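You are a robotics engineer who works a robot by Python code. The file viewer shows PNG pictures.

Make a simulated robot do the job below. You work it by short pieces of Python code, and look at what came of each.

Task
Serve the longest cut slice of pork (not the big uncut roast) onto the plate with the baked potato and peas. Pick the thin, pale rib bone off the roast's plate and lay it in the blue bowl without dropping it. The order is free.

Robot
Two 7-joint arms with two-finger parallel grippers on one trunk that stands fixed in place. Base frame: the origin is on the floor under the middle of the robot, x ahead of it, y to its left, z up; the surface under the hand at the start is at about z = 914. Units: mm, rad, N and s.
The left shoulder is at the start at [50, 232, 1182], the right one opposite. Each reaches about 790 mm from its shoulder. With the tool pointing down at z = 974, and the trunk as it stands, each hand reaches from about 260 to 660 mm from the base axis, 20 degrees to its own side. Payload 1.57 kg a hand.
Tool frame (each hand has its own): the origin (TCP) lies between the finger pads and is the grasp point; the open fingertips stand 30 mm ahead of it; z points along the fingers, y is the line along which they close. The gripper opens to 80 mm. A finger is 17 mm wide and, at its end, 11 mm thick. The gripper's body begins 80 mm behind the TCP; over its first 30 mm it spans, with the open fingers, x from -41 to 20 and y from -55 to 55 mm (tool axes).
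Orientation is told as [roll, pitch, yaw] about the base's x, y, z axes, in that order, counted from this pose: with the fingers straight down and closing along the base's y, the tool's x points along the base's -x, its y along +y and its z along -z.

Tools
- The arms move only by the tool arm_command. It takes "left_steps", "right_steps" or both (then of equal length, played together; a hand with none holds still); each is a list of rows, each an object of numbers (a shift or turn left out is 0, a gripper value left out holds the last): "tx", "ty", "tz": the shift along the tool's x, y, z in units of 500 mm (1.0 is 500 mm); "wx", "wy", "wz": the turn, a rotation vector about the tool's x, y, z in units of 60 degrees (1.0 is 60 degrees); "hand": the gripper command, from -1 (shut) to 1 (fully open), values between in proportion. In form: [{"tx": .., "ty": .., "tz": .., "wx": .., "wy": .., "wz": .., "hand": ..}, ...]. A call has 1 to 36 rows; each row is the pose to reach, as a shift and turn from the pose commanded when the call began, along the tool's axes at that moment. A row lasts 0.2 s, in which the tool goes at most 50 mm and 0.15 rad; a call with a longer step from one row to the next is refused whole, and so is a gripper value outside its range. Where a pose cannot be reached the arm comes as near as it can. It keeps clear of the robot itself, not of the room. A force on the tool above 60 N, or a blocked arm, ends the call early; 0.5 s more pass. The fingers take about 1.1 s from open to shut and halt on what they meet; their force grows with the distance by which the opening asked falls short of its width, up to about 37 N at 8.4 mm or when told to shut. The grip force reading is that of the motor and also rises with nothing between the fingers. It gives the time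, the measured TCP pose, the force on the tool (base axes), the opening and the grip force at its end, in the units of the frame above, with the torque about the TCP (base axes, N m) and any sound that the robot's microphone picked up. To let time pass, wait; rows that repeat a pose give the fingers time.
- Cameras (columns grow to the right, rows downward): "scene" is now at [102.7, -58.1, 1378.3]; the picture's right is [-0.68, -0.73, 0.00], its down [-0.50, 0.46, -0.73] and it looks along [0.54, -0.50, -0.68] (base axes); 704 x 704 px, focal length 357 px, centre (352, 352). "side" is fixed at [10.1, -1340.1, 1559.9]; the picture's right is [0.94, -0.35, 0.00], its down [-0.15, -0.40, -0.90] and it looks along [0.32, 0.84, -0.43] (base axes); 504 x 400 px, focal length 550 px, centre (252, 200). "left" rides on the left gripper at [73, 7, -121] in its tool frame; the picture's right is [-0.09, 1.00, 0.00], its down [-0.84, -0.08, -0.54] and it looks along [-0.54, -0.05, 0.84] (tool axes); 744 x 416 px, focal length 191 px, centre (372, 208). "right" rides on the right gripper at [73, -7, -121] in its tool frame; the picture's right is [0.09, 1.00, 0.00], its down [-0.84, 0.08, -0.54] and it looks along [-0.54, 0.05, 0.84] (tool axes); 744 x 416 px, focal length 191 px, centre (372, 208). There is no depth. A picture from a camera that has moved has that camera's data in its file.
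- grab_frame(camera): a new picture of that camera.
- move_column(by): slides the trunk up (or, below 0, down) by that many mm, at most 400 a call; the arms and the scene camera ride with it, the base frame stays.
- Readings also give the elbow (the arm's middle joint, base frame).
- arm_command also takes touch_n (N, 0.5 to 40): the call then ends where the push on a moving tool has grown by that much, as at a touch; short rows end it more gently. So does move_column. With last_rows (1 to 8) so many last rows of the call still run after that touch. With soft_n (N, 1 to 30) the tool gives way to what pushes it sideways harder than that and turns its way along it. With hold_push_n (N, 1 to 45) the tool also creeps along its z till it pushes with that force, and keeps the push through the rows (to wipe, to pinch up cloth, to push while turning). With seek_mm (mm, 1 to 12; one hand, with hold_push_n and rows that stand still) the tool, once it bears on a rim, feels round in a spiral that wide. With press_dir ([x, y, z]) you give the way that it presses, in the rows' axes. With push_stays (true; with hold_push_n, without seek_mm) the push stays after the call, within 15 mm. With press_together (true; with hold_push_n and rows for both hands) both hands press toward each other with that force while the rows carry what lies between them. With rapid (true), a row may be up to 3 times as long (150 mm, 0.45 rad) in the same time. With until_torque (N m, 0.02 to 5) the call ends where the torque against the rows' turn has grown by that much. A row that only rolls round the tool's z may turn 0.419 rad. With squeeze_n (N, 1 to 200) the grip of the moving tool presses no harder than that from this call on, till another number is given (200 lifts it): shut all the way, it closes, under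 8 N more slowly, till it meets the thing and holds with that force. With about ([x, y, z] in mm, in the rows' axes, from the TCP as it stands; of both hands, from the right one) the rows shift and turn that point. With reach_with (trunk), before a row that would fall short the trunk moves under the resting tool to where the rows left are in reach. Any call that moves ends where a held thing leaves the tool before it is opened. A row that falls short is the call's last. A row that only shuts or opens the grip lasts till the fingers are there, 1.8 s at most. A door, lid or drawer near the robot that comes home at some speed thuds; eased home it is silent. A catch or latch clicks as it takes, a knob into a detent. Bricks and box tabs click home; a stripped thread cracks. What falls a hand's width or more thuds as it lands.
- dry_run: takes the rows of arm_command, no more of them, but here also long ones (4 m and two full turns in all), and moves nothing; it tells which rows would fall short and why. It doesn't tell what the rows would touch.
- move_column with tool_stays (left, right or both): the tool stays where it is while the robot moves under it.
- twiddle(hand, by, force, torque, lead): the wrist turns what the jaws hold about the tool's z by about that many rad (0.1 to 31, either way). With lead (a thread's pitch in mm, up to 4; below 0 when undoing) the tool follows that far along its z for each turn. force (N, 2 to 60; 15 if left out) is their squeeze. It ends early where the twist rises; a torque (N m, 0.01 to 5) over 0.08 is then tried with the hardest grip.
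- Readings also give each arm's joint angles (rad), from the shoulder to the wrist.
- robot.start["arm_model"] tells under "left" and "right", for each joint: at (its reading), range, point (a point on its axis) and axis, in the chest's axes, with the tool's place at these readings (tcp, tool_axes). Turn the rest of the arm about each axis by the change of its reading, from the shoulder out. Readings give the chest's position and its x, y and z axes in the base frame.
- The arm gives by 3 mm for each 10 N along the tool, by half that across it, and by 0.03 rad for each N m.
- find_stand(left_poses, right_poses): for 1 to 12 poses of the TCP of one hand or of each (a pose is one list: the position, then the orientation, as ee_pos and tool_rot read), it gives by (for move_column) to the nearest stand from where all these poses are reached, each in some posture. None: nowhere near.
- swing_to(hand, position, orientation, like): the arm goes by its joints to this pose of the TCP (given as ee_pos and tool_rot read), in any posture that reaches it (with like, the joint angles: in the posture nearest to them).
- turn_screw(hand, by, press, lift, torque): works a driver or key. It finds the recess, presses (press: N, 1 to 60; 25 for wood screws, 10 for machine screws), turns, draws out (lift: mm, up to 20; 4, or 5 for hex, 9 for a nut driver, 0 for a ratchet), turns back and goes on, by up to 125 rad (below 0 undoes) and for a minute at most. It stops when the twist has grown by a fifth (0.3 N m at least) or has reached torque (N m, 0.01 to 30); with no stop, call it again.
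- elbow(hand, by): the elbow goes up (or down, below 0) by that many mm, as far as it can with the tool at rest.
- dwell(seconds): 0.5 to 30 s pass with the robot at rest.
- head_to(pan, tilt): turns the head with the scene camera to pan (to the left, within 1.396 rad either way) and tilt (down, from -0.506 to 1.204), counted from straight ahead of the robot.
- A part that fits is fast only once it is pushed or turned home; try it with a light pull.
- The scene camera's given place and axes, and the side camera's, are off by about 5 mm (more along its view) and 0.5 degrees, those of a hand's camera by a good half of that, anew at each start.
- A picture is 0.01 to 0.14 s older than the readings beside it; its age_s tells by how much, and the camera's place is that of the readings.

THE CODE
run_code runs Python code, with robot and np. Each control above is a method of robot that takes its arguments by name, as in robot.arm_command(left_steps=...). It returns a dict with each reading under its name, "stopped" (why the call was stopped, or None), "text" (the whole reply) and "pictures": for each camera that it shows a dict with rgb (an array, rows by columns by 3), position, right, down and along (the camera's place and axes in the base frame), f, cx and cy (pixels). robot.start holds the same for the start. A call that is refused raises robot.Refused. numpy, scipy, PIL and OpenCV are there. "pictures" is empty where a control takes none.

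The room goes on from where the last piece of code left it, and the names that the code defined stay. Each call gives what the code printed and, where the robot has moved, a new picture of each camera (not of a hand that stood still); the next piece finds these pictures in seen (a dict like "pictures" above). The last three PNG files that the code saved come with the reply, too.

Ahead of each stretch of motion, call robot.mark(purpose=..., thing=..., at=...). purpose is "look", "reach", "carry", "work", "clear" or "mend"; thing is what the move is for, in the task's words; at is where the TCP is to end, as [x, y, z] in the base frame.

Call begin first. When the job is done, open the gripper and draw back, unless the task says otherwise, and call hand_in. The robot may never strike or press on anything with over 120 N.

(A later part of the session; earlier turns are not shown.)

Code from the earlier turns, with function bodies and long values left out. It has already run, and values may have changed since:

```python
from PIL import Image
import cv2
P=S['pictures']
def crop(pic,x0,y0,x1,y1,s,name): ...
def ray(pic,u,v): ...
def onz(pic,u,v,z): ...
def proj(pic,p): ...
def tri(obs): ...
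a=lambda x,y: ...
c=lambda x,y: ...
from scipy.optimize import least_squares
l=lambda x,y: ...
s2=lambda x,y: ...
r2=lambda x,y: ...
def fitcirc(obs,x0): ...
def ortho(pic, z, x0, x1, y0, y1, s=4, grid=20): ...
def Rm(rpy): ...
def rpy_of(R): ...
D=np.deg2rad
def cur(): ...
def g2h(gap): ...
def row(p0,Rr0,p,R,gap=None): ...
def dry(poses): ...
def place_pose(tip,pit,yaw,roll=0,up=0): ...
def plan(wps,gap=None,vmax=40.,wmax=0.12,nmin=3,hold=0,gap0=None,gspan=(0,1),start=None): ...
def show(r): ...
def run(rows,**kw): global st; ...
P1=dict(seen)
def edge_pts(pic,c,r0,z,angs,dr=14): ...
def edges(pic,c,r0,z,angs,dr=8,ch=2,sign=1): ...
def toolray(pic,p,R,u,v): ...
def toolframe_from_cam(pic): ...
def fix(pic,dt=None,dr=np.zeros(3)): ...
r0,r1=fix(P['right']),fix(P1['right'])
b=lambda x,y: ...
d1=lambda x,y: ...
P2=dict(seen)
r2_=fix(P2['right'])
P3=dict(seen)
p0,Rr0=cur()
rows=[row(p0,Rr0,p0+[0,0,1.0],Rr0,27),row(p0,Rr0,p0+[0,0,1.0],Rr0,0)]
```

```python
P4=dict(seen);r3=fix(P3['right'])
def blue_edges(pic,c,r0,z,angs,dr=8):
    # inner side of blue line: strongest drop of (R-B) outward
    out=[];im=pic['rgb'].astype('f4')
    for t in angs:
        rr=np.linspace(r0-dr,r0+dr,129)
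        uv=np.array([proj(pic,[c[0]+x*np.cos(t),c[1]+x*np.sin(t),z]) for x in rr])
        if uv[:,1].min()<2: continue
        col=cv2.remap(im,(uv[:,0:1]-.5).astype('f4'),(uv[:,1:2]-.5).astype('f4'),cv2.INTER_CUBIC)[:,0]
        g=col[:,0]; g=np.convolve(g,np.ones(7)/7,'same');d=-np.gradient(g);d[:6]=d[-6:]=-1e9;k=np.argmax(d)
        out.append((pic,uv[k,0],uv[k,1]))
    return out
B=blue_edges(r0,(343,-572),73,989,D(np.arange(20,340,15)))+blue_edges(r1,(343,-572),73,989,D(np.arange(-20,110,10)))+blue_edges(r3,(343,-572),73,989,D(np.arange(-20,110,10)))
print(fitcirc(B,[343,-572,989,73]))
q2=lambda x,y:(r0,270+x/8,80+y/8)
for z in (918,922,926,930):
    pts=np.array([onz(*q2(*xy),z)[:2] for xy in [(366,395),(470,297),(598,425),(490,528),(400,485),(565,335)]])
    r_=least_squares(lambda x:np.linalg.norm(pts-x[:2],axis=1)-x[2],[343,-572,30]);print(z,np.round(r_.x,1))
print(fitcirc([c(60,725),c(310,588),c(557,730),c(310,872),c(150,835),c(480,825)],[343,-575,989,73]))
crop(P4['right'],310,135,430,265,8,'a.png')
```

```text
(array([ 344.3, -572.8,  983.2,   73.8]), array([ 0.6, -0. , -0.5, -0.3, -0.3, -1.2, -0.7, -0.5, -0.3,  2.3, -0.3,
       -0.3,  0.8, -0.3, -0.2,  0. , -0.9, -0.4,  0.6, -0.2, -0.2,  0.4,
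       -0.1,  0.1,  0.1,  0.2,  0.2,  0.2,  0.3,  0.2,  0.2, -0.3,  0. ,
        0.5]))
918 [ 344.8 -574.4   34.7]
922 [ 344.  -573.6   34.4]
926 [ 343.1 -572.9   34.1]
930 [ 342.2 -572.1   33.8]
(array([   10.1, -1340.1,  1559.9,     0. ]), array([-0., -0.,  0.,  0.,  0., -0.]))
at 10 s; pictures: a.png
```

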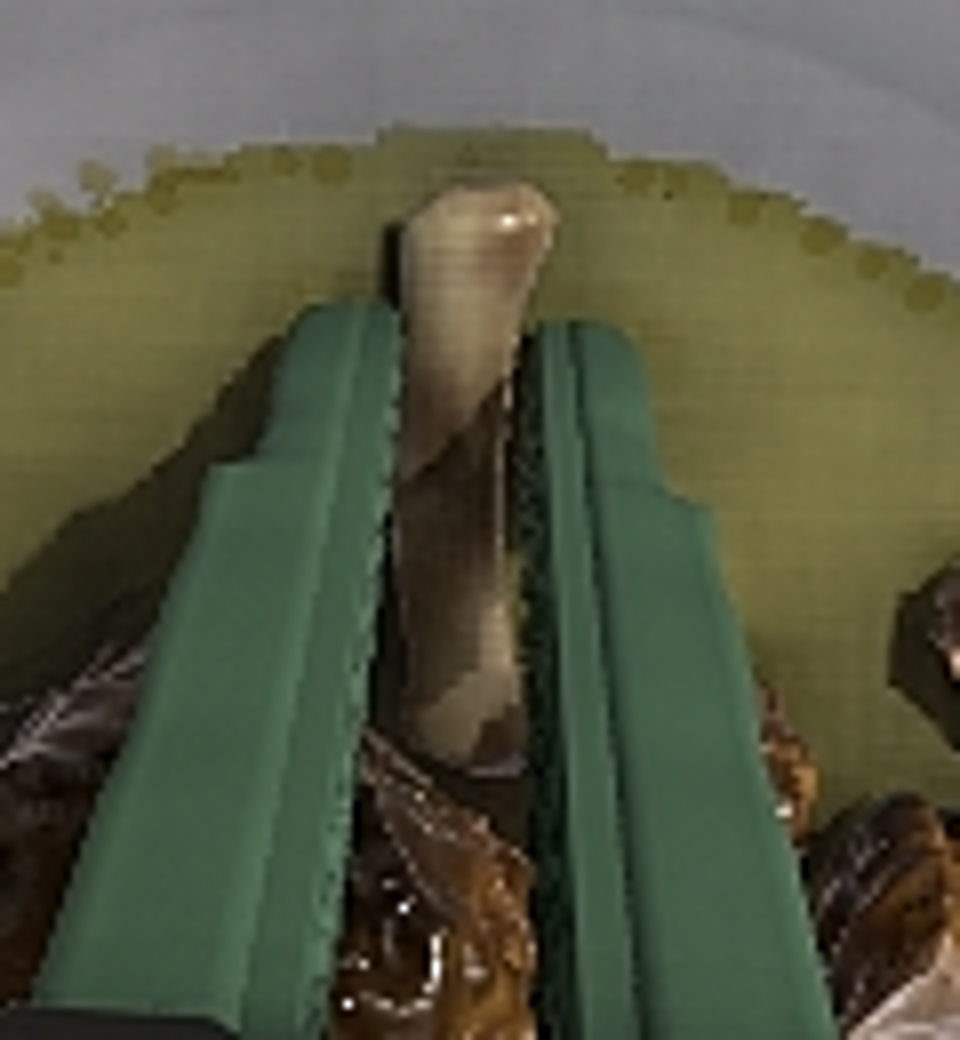

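```python
print('honey cap',tri([(P1['scene'],630,298),(P1['side'],187,325)]))
print('ketchup cap',tri([(P1['scene'],660,237),(P1['side'],213,314)]))
print('rack base',onz(P1['scene'],487,265,920))
print('mill top',tri([(P['scene'],289,235),(P['side'],398,185)]))
print('potato top',tri([(P['scene'],186,297),(P['side'],370,181),(P['left'],336,272)]))
o=[-0.4,0,42]
wps=[([465,-481.5,956],o),([457,-489,974],o),([448,-496,1015],o),([415,-521,1042],o),([362,-560,1040],o),([339,-577.5,1010],o),([337.5,-579,970],o)]
p0,Rr0=cur()
first=[row(p0,Rr0,p0+np.array(d),Rr0) for d in ([-1,-.8,1.5],[-4,-3.6,5],[-8.5,-7.6,13])]
rest,ps=plan(wps[1:],vmax=28,start=(p0+np.array([-8.5,-7.6,13]),Rr0))
off=Rr0.T@np.array([-8.5,-7.6,13])/500
for q in rest: q['tx']+=off[0];q['ty']+=off[1];q['tz']+=off[2]
rows=first+rest
print(ps,len(rows));print(robot.dry_run(right_steps=rows)['text'])
```

```text
honey cap (array([ 149.2, -708.2, 1052.3]), [array([0.7, 0.5]), array([ 0.8, -0.3])])
ketchup cap (array([ 165.9, -787.8, 1124. ]), [array([0.3, 0.3]), array([ 0.4, -0.2])])
rack base [ 468.7705762  -867.24507171  920.        ]
mill top (array([ 691.7, -429.6, 1067.2]), [array([-1.2, -2.5]), array([-1.2,  2.1])])
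potato top (array([ 762.5, -210.7,  972.8]), [array([-4.4,  2.8]), array([-2.2,  2.9]), array([-2.9,  3.4])])
[[ 458.  -488.   970.8]
 [ 453.9 -491.6  988.5]
 [ 448.5 -495.6 1013.7]
 [ 434.4 -506.4 1032.6]
 [ 415.2 -520.9 1042. ]
 [ 394.1 -536.4 1041.7]
 [ 373.  -551.8 1040.8]
 [ 353.  -566.8 1035.1]
 [ 340.  -576.6 1015. ]
 [ 337.8 -578.6  990.1]
 [ 337.5 -579.   975. ]
 [ 337.5 -579.   970. ]] 15
every row is in reach
at 11 s; pictures: scene, side
```

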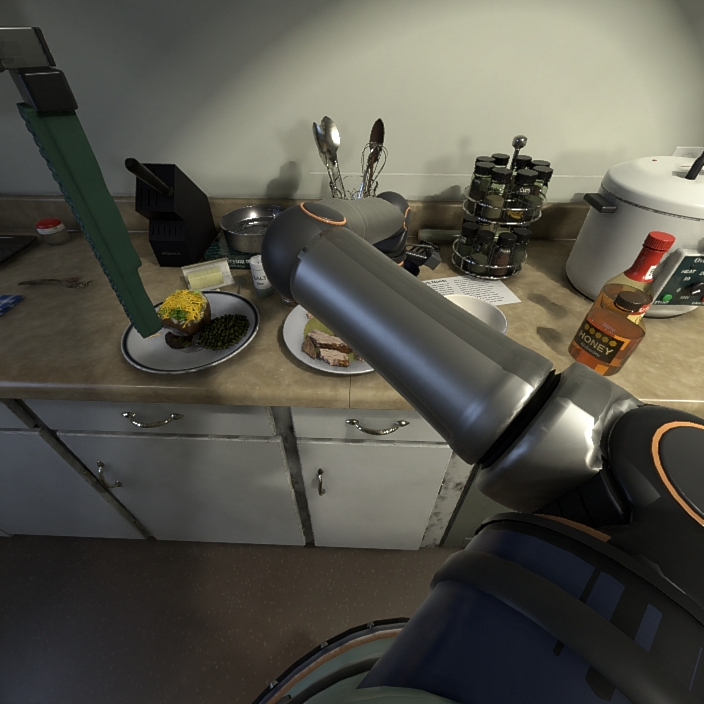

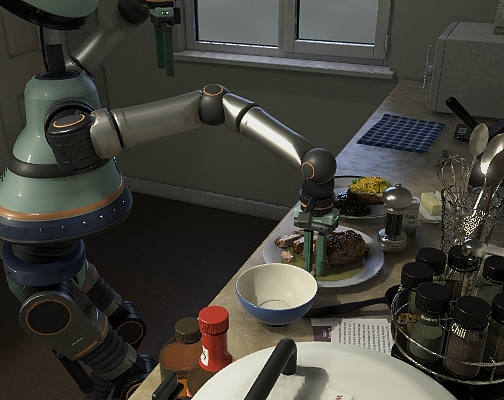

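```python
robot.mark(purpose='carry',thing='rib bone',at=[337.5,-579,953])
r=run(rows)
```

```text
stopped None
clock 14.1
right_ee_pos [339.3, -578.9, 967.5]
right_tool_rot [-0.007, 0.0, 0.731]
right_force [0.9, -0.4, -0.7]
right_torque [-0.01, 0.0, -0.01]
right_finger_gap 12.9
right_grasp_force 10.4
right_joint angles [1.85, 0.178, 1.845, 1.506, 1.267, 1.274, 0.81]
right_elbow [323.5, -303.7, 1257.3]
chest position [-0.5, -0.2, 1181.1]
[-0.4  0.  41.9]
["right joints allow a turn about the tool's z of: [2.094, -4.712]"]
at 14 s; pictures: scene, right, side
```

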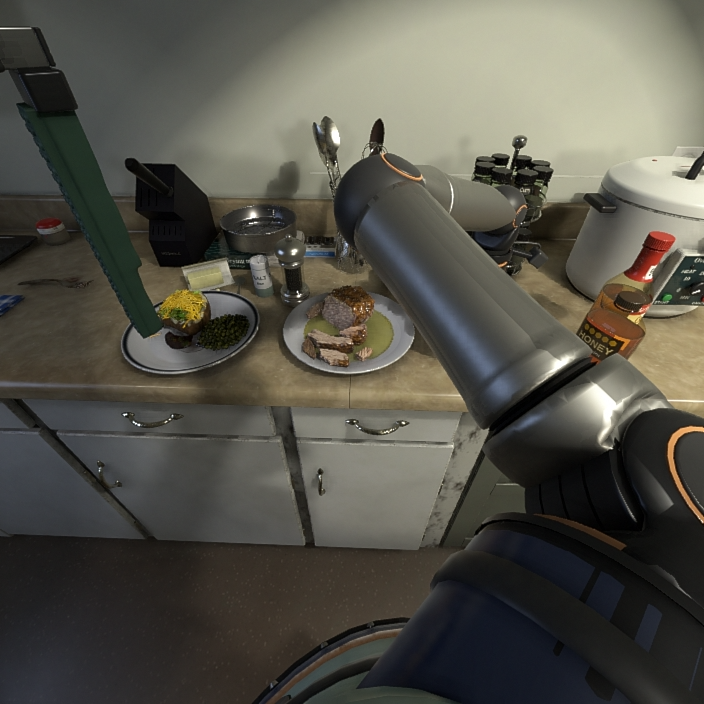

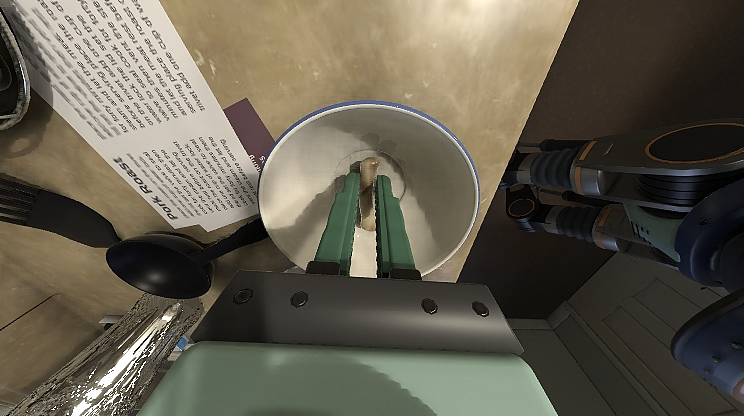

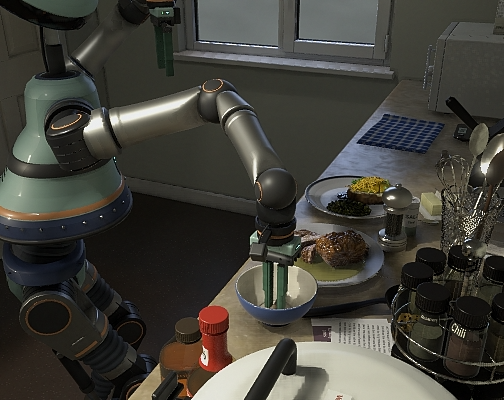

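```python
P5=dict(seen);r5=fix(P5['right'])
crop(P5['right'],300,125,440,265,7,'a.png')
Image.fromarray(np.hstack([ortho(r5,922,290,400,-630,-520,s=5,grid=10),ortho(r5,943,290,400,-630,-520,s=5,grid=10)])).save('b.png')
crop(P5['scene'],270,270,430,390,7,'c.png')
```

```text
at 14 s; pictures: a.png, b.png, c.png
```

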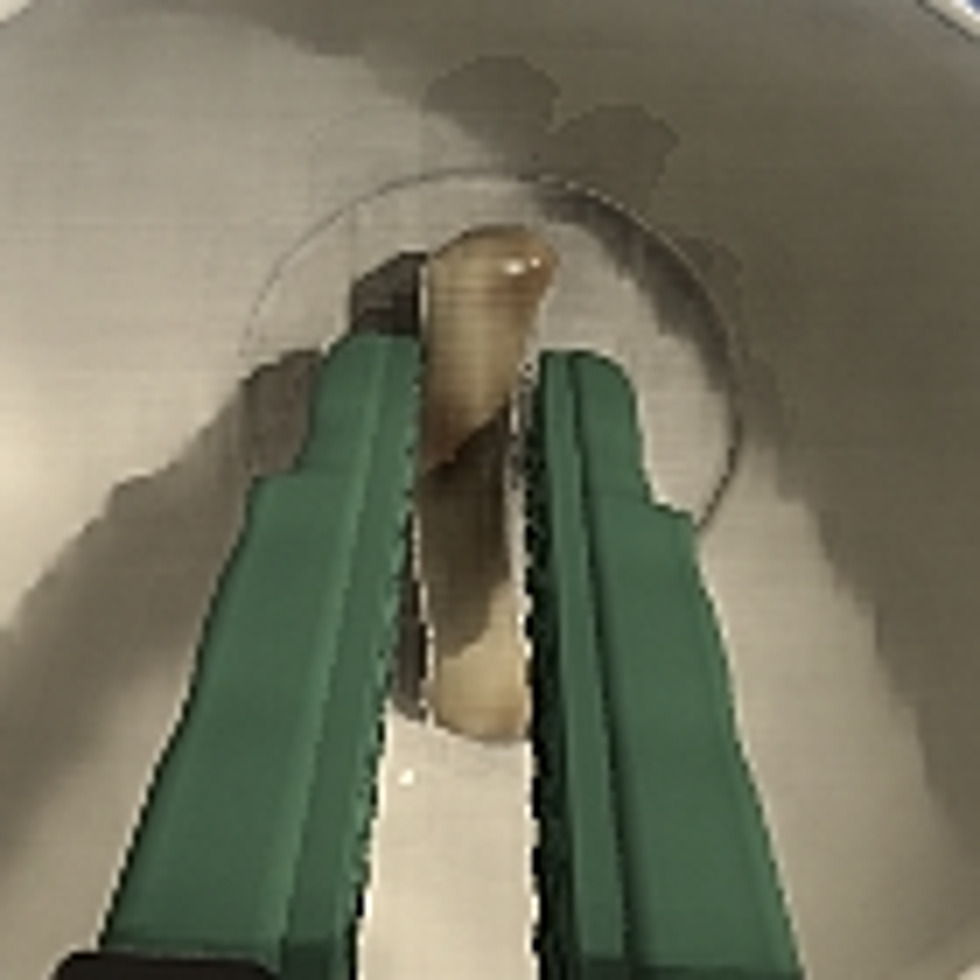

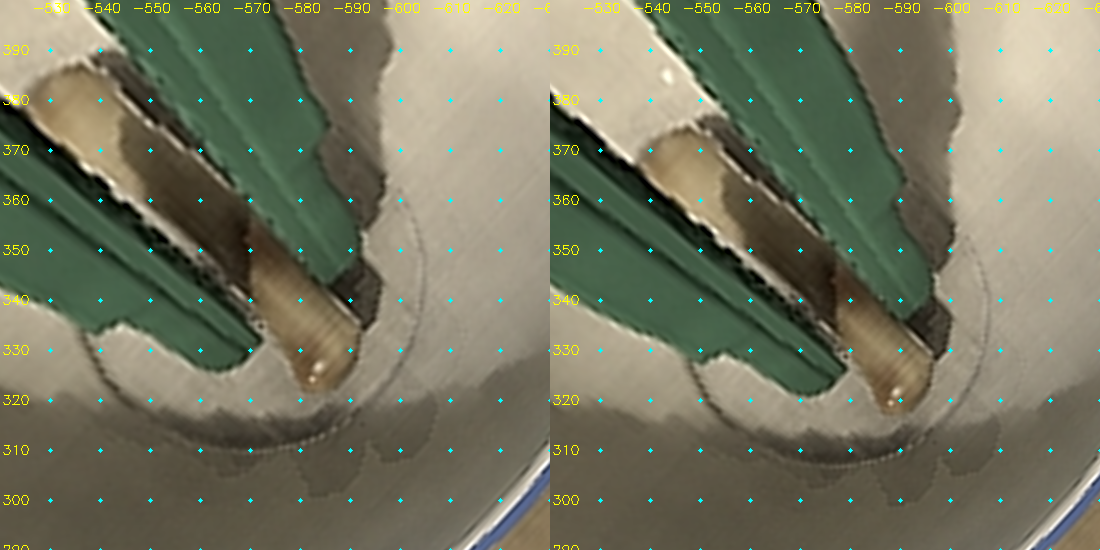

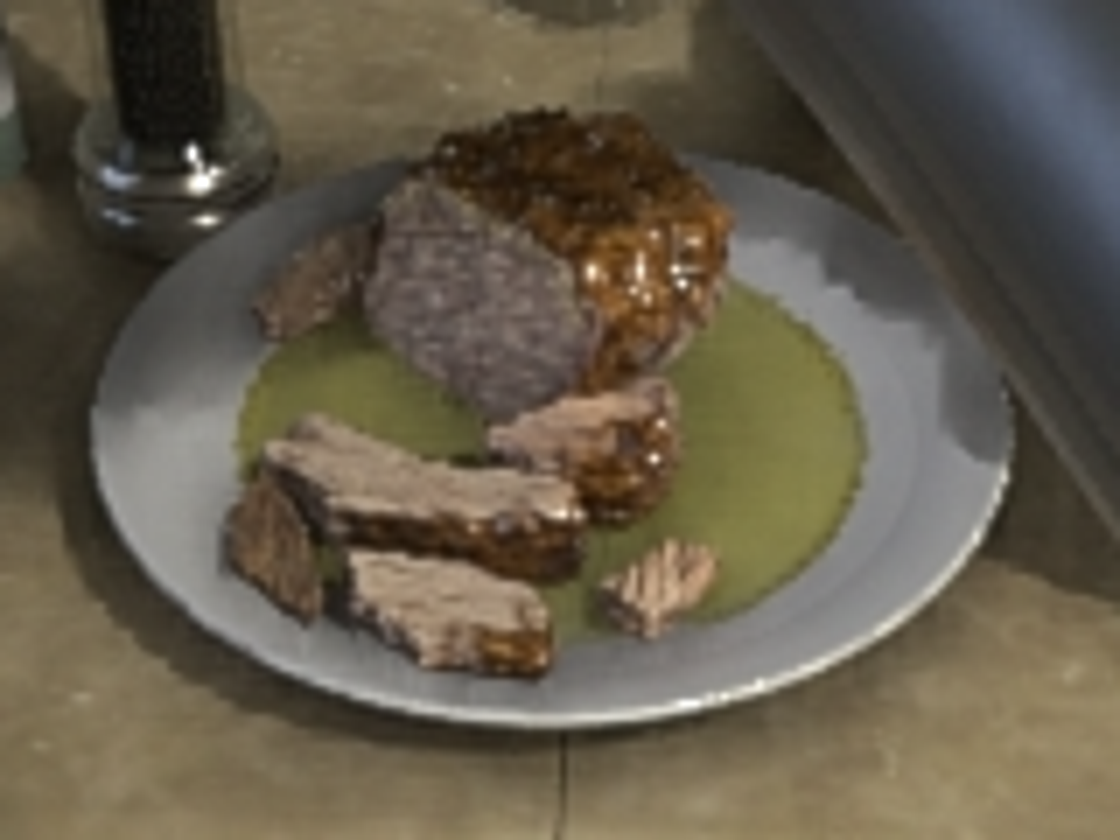

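```python
p0,Rr0=cur()
rows=[row(p0,Rr0,p0+np.array([-2*min(1,k/2),-2.5*min(1,k/2),-dz]),Rr0) for k,dz in enumerate([4,8,11,14,17,20],1)]
r=run(rows,touch_n=1.8)
```

```text
stopped stopped in row 6 (right hand): the force on the tool changed by as much as was asked; the commanded pose now lies on the row's line, as far along as the tool got
clock 15.8
right_ee_pos [337.2, -581.5, 955.9]
right_tool_rot [-0.006, 0.0, 0.731]
right_force [0.4, 1.4, 0.9]
right_torque [-0.02, 0.01, 0.01]
right_finger_gap 12.9
right_grasp_force 9.7
right_joint angles [1.826, 0.19, 1.868, 1.503, 1.288, 1.25, 0.799]
right_elbow [328.1, -308.6, 1249.9]
chest position [-0.6, 0.0, 1181.1]
[-0.3  0.  41.9]
["right joints allow a turn about the tool's z of: [2.269, -4.712]", "stopped in row 6 (right hand): the force on the tool changed by as much as was asked; the commanded pose now lies on the row's line, as far along as the tool got"]
at 16 s; pictures: scene, right, side
```

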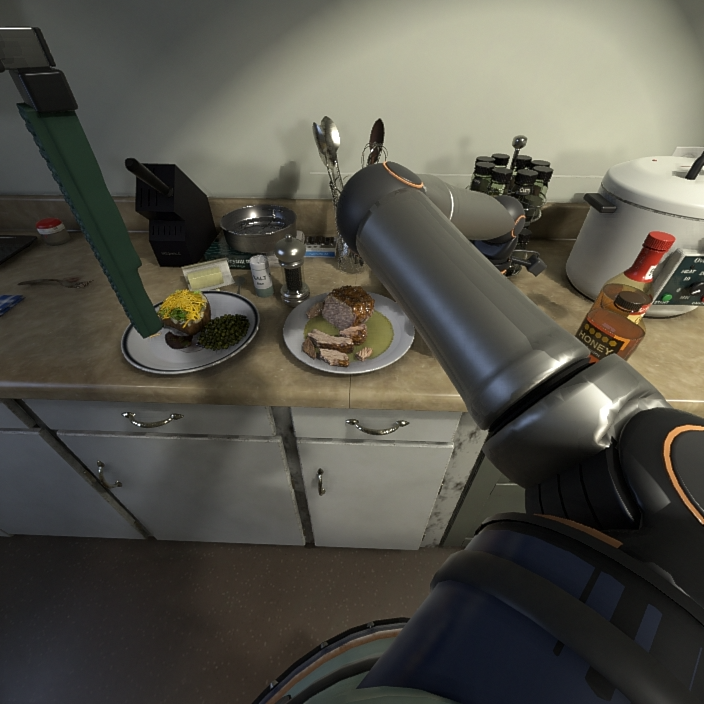

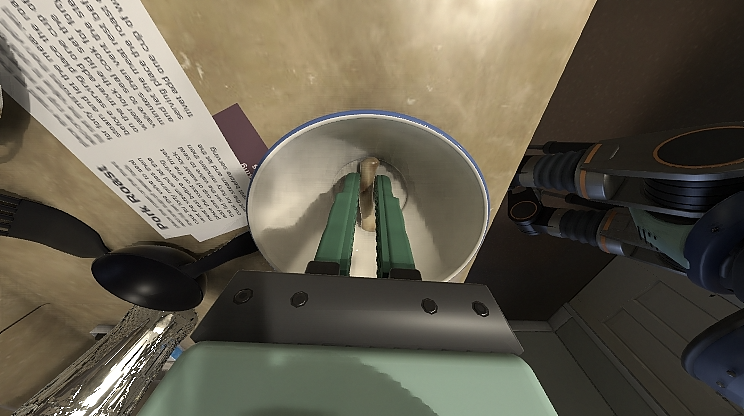

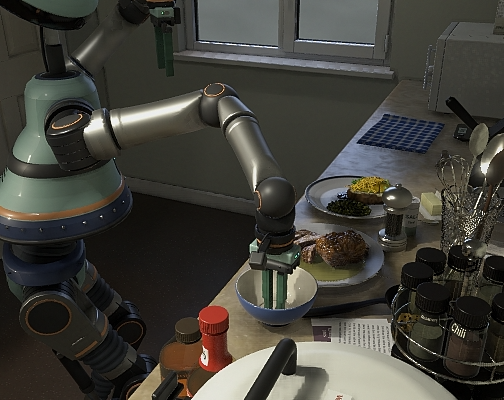

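```python
P6=dict(seen);r6=fix(P6['right'])
crop(P6['right'],300,125,440,265,7,'a.png')
Image.fromarray(np.hstack([ortho(r6,922,290,400,-630,-520,s=5,grid=10),ortho(r6,930,290,400,-630,-520,s=5,grid=10)])).save('b.png')
# slice geometry from all views
Image.fromarray(np.hstack([ortho(r0,945,420,580,-450,-310,s=4,grid=10),ortho(r1,945,420,580,-450,-310,s=4,grid=10)])).save('c.png')
```

```text
at 16 s; pictures: a.png, b.png, c.png
```

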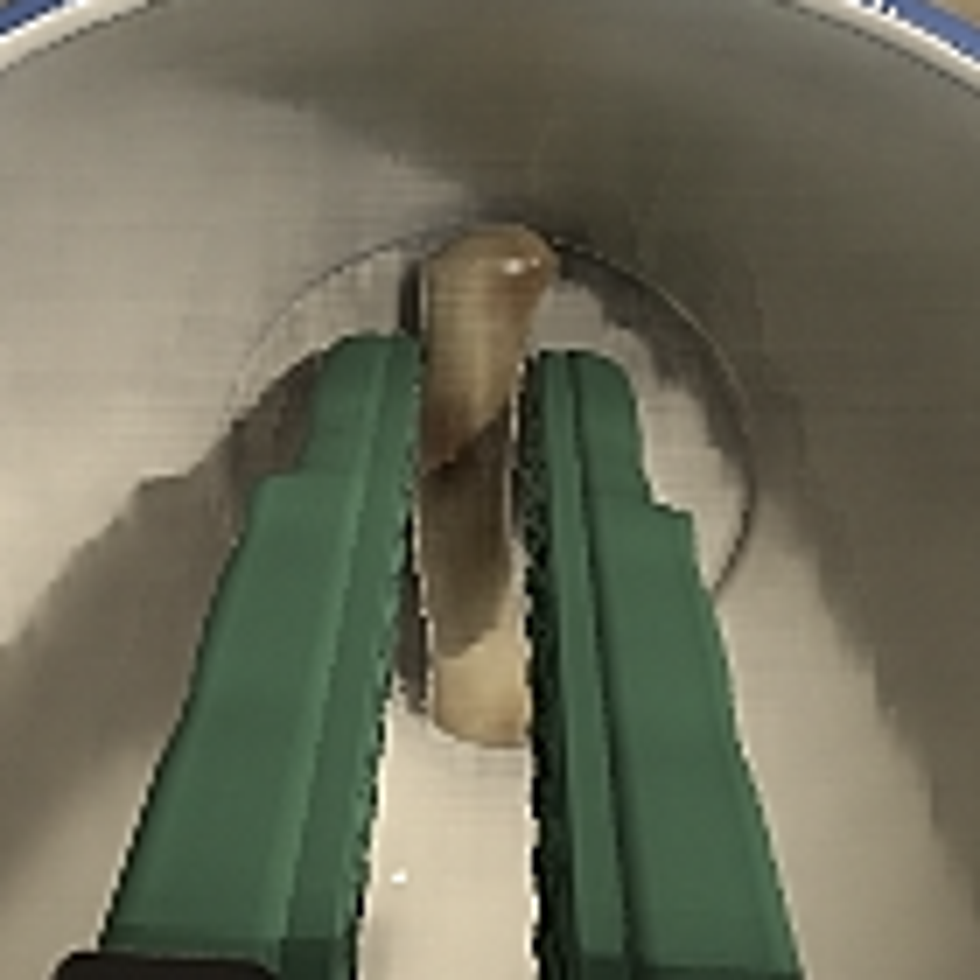

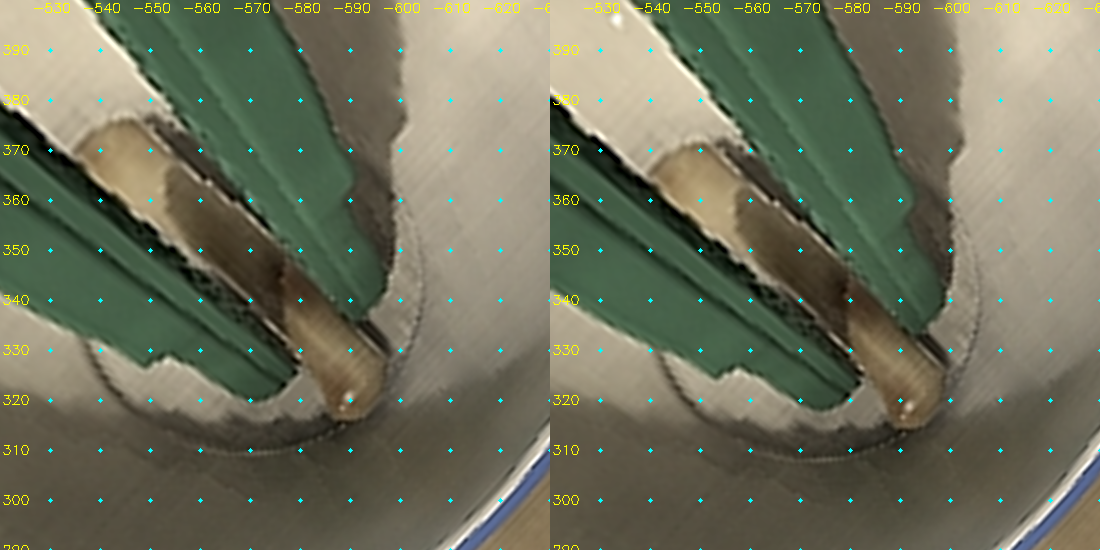

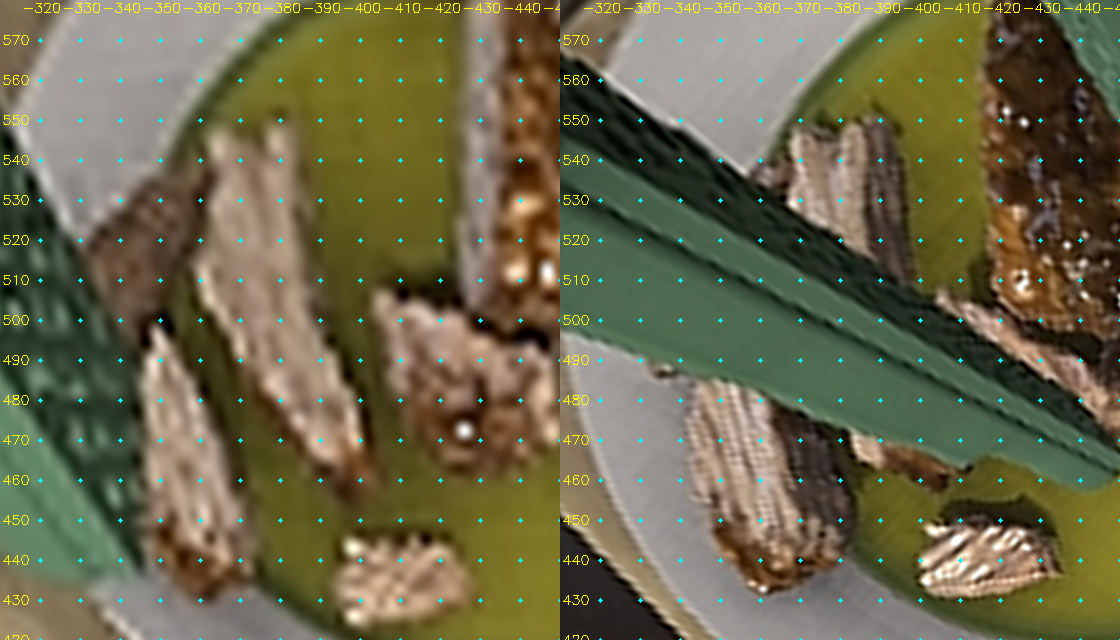

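```python
p0,Rr0=cur()
robot.mark(purpose='clear',thing='rib bone',at=[338,-580,1000])
rows=[row(p0,Rr0,p0,Rr0,23),row(p0,Rr0,p0+[0,0,2],Rr0,23),row(p0,Rr0,p0+[0,0,9],Rr0,23),row(p0,Rr0,p0+[0,0,24],Rr0,24),row(p0,Rr0,p0+[1,1,44],Rr0,25)]
r=run(rows)
P7=None
```

```text
stopped None
clock 17.7
right_ee_pos [336.1, -580.5, 999.7]
right_tool_rot [-0.001, 0.002, 0.731]
right_force [-0.6, 0.2, -0.7]
right_torque [-0.04, 0.03, 0.01]
right_finger_gap 24.8
right_grasp_force 0.0
right_joint angles [1.895, 0.168, 1.787, 1.501, 1.223, 1.333, 0.819]
right_elbow [325.4, -300.9, 1266.6]
chest position [-0.6, 0.0, 1181.1]
[-0.1  0.1 41.9]
["right joints allow a turn about the tool's z of: [2.094, -4.712]"]
at 18 s; pictures: scene, right, side
```

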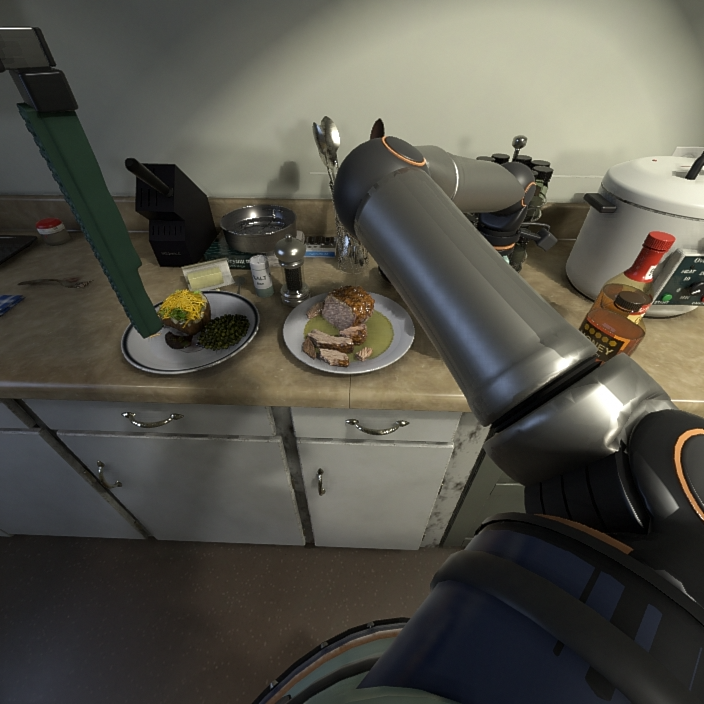

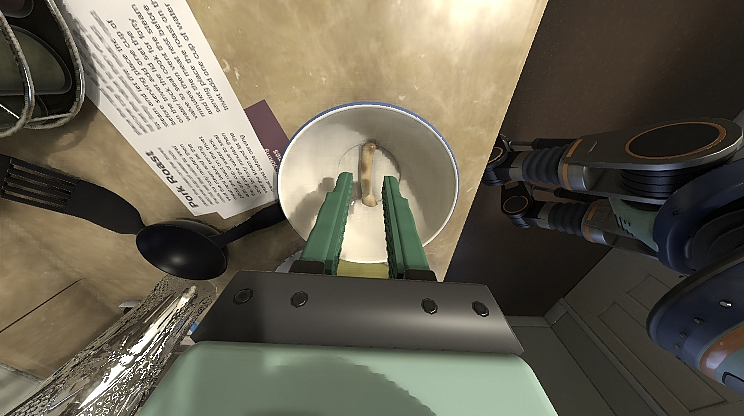

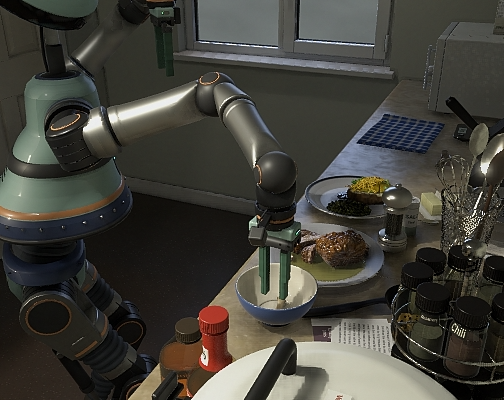

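```python
P7=dict(seen)
o=[0,-20,24];Rg=Rm(D(np.array(o,float)))
pre=np.array([500,-379,925])-100*Rg[:,2];print(pre)
rows,ps=plan([([345,-568,1035],[0,-2,41]),([395,-495,1045],[0,-10,33]),(pre,o)],gap=34,vmax=38)
print(ps)
p0,Rr0=cur()
for yaw in (30,35,40):
    more=[place_pose([500,-379,925],-20,24),place_pose([500,-379,925],-20,24,up=60),place_pose([590,-265,925],-20,(24+yaw)/2,up=75),place_pose([680,-150,925],-20,yaw,up=50),place_pose([680,-150,925],-20,yaw)]
    print(robot.dry_run(right_steps=rows+[row(p0,Rr0,p,Rm(D(np.array(oo,float)))) for p,oo in more])['text'])
```

```text
[ 468.75490516 -392.9112125  1018.96926208]
[[ 337.6 -578.5 1010.6]
 [ 344.5 -568.8 1034.5]
 [ 365.6 -537.9 1042.2]
 [ 387.2 -506.3 1044.8]
 [ 409.2 -474.9 1044. ]
 [ 431.3 -444.  1038.4]
 [ 452.2 -415.2 1029. ]
 [ 464.7 -398.4 1021.7]
 [ 468.8 -392.9 1019. ]]
every row is in reach
every row is in reach
every row is in reach
at 18 s; pictures: scene, side
```

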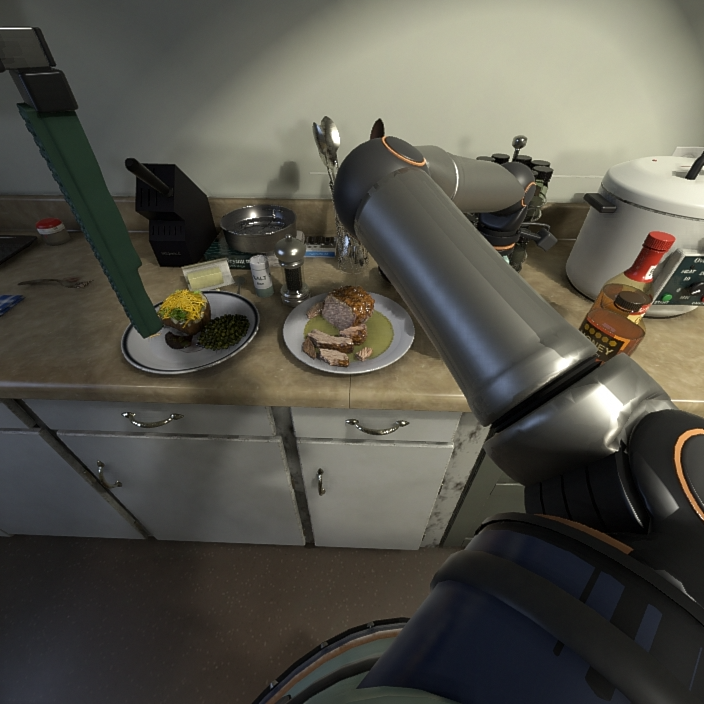

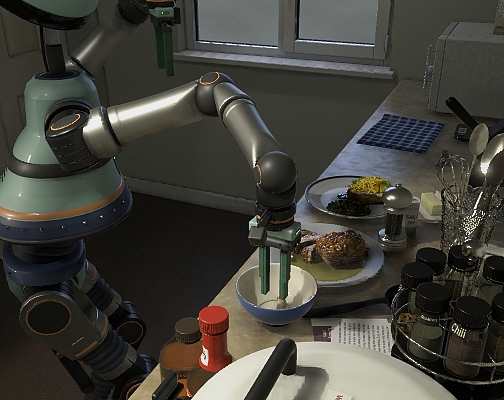

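```python
robot.mark(purpose='reach',thing='longest cut slice of pork',at=[491,-383,953])
r=run(rows)
```

```text
stopped None
clock 20.1
right_ee_pos [468.3, -392.1, 1018.5]
right_tool_rot [0.002, -0.352, 0.424]
right_force [-0.4, -0.9, 0.1]
right_torque [-0.01, 0.01, 0.02]
right_finger_gap 34.0
right_grasp_force 0.0
right_joint angles [1.997, -0.304, 1.96, 1.751, 1.555, 1.344, 1.314]
right_elbow [314.8, -163.6, 1292.3]
chest position [0.4, 0.3, 1182.0]
[  0.1 -20.2  24.3]
["right joints allow a turn about the tool's z of: [1.571, -4.538]"]
at 20 s; pictures: scene, right, side
```

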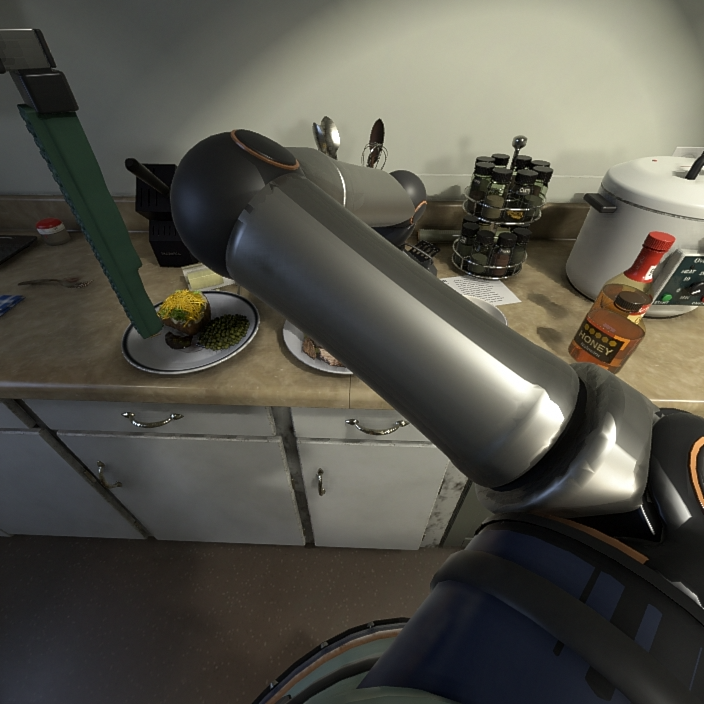

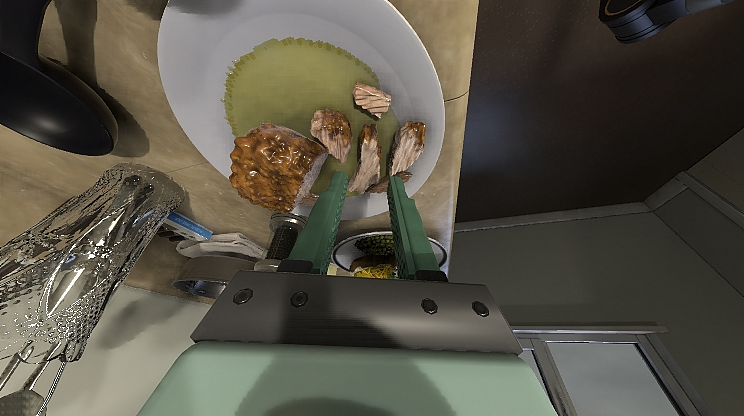

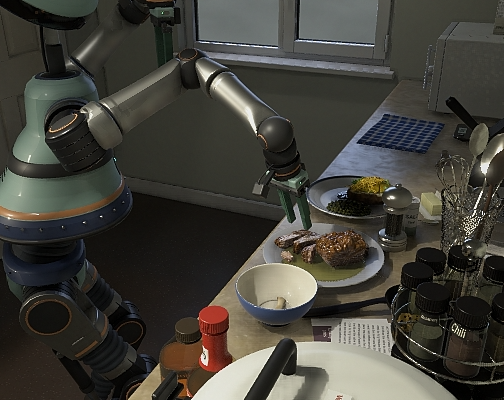

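```python
P8=dict(seen);r8=fix(P8['right'])
# average a few still frames against grain
fr=[P8['right']['rgb'].astype(float)]+[robot.grab_frame(camera='right')['pictures']['right']['rgb'].astype(float) for _ in range(3)]
r8['rgb']=np.mean(fr,0).astype('u1')
crop(r8,300,75,440,215,8,'a.png')
Image.fromarray(np.hstack([ortho(r8,z,440,570,-430,-330,s=6,grid=10) for z in (925,945)])).save('b.png')
crop(P8['side'],255,205,395,305,8,'c.png')
print(r8['position'])
```

```text
[ 371.06594803 -439.38317022 1107.28215337]
at 20 s; pictures: a.png, b.png, c.png
```

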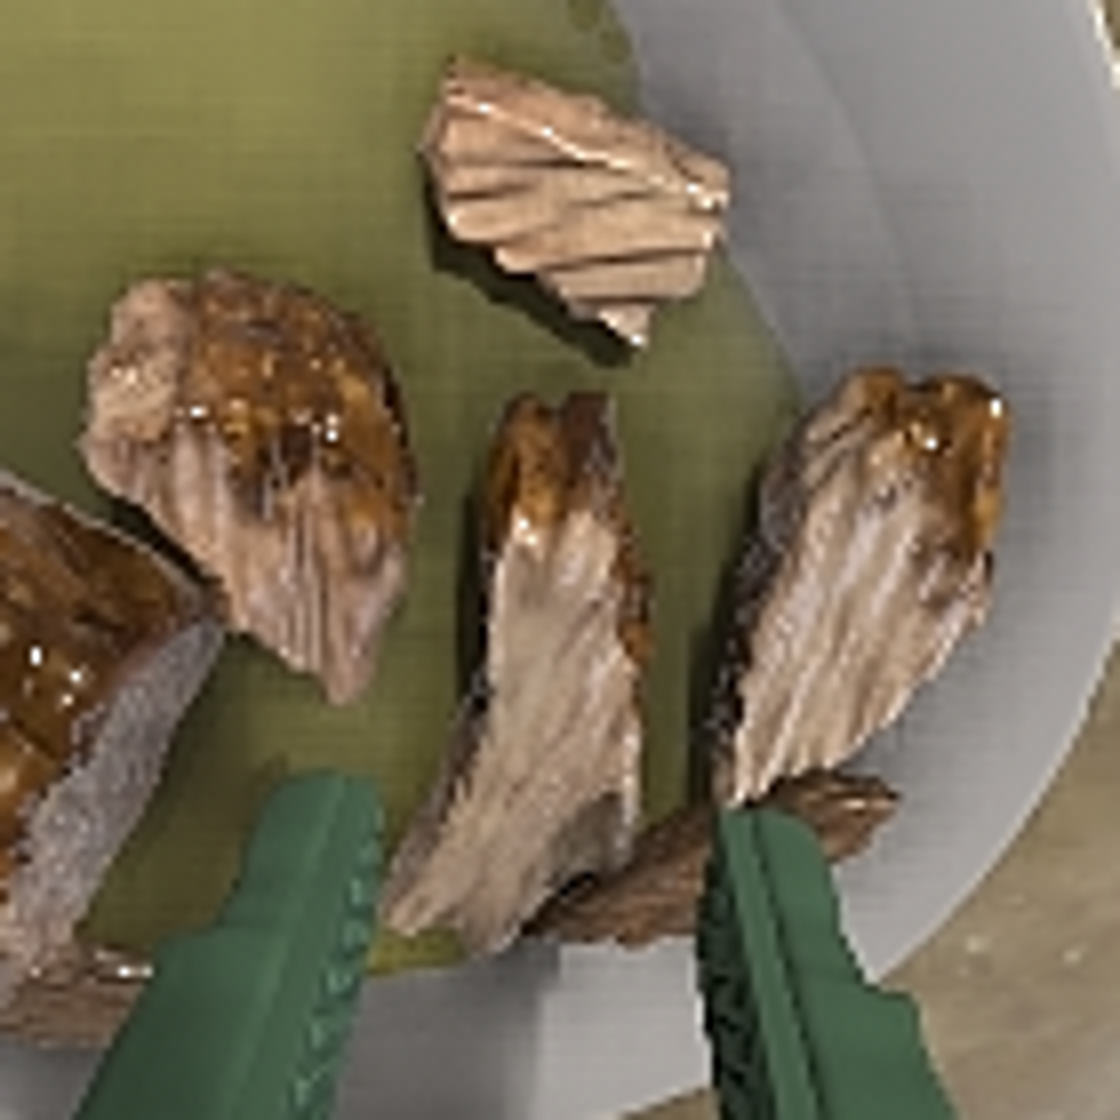

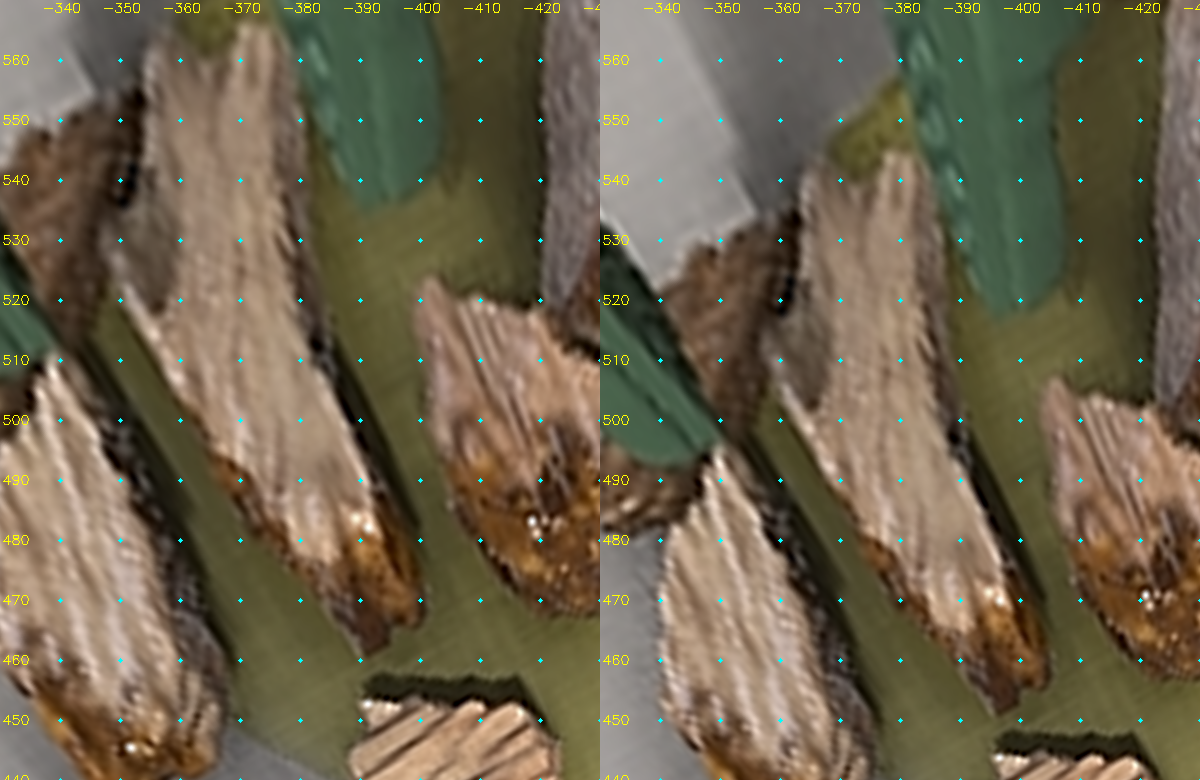

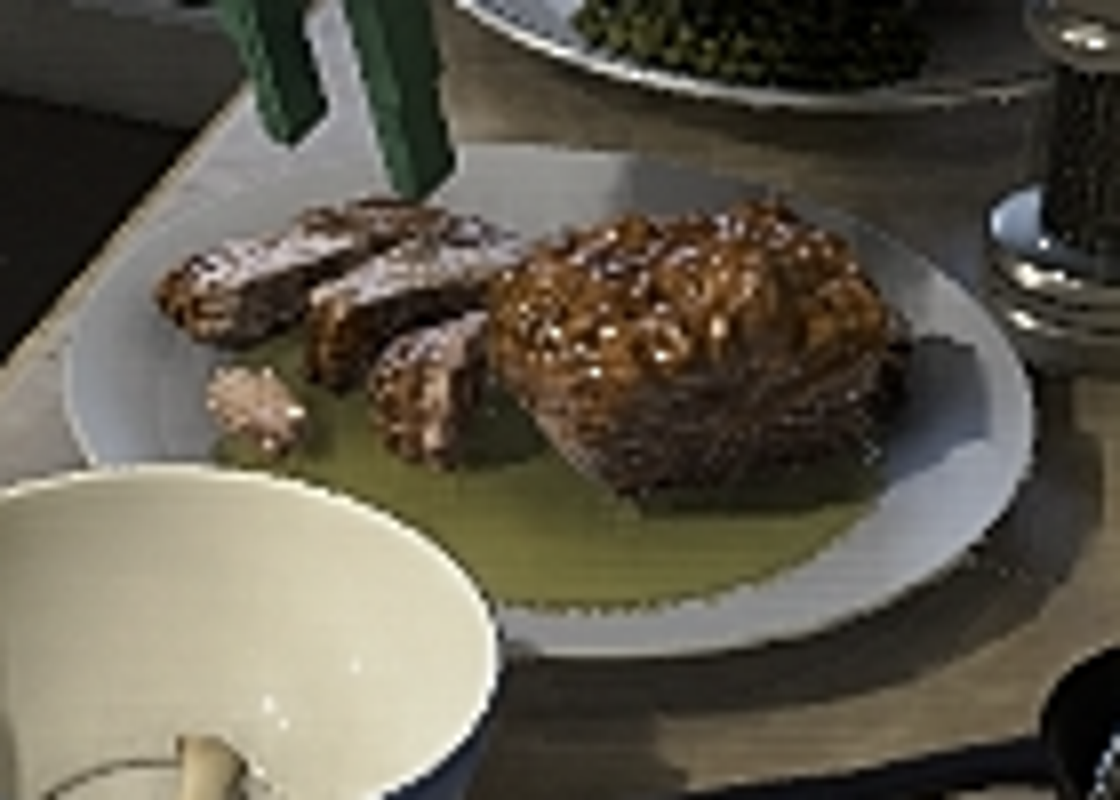

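```python
e8=lambda x,y:(r8,300+x/8,75+y/8)
print('far -y tip',tri([e8(400,925),d1(555,808),b(692,655)]))
print('far +y tip',tri([e8(490,945),d1(620,850),b(740,650)]))
print('B far tip',tri([e8(730,805),b(815,530)]))
print('chunk tip',tri([e8(340,700),b(635,538),d1(655,670)]))
print('+y corner',tri([e8(635,810),b(775,555)]))
print('near top',tri([e8(525,530),b(672,440),d1(855,610)]))
# scene camera offset from known points
sc=P['scene']
for nm,pt,ob in [('bone end',[453.5,-489.8,926],a(840,432)),('bit',[441,-407,930],a(662,580))]:
    print(nm,proj(sc,pt)-ob[1:])
def aligned(pic,z,c,yaw,U=(-60,60),W=(-45,45),s=7,marks=()):
    eu=np.array([np.cos(D(yaw)),np.sin(D(yaw)),0]);ew=np.array([-eu[1],eu[0],0])
    Hh=int((U[1]-U[0])*s);Ww=int((W[1]-W[0])*s)
    uu=U[1]-(np.arange(Hh)+.5)/s;ww=W[1]-(np.arange(Ww)+.5)/s
    UU,WW=np.meshgrid(uu,ww,indexing='ij')
    q=np.array([c[0],c[1],z])+UU[...,None]*eu+WW[...,None]*ew-pic['position']
    w=q@pic['along'];u=pic['cx']+pic['f']*(q@pic['right'])/w-.5;v=pic['cy']+pic['f']*(q@pic['down'])/w-.5
    im=np.ascontiguousarray(cv2.remap(pic['rgb'],u.astype('f4'),v.astype('f4'),cv2.INTER_CUBIC))
    px=lambda u_,w_:(int((W[1]-w_)*s),int((U[1]-u_)*s))
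    for u_ in range(int(np.ceil(U[0]/10)*10),U[1],10):
        for w_ in range(int(np.ceil(W[0]/10)*10),W[1],10): cv2.circle(im,px(u_,w_),2,(0,255,255),-1)
        cv2.putText(im,str(u_),(2,px(u_,0)[1]+4),0,.45,(255,255,0),1)
    for w_ in range(int(np.ceil(W[0]/10)*10),W[1],10): cv2.putText(im,str(w_),(px(0,w_)[0]-10,12),0,.45,(255,255,0),1)
    for (u0,u1,w0,w1) in marks: cv2.rectangle(im,px(u0,w0),px(u1,w1),(255,0,0),1)
    return im
mk=[(-12,6,14,25),(-12,6,-14,-25)]
Image.fromarray(np.hstack([aligned(r8,z,(495,-379),26,marks=mk) for z in (925,943)])).save('a.png')
Image.fromarray(np.hstack([aligned(r0,z,(495,-379),26,marks=mk) for z in (925,943)])).save('b.png')
crop(r8,325,160,415,200,12,'c.png')
```

```text
far -y tip (array([ 561.8, -375. ,  925.5]), [array([-0.6, -1.2]), array([0.2, 0.8]), array([0.1, 0.1])])
far +y tip (array([ 552.7, -360.9,  933.4]), [array([-0.4,  0.3]), array([ 0.1, -0.5]), array([0.2, 0. ])])
B far tip (array([ 501. , -346.7,  938.3]), [array([-0.6,  0.3]), array([ 0.2, -0.2])])
chunk tip (array([ 505.5, -405.3,  945.6]), [array([0.4, 0.1]), array([-0.2, -0.1]), array([-0.1,  0.2])])
+y corner (array([ 515. , -355.5,  931.4]), [array([-1. ,  0.3]), array([ 0.3, -0.3])])
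near top (array([ 461.5, -400.9,  961.6]), [array([-1. ,  0.9]), array([ 0.2, -0.4]), array([-0.1, -0.2])])
bone end [ 1.180835   -1.77248698]
bit [ 1.36955593 -2.0708607 ]
at 20 s; pictures: a.png, b.png, c.png
```

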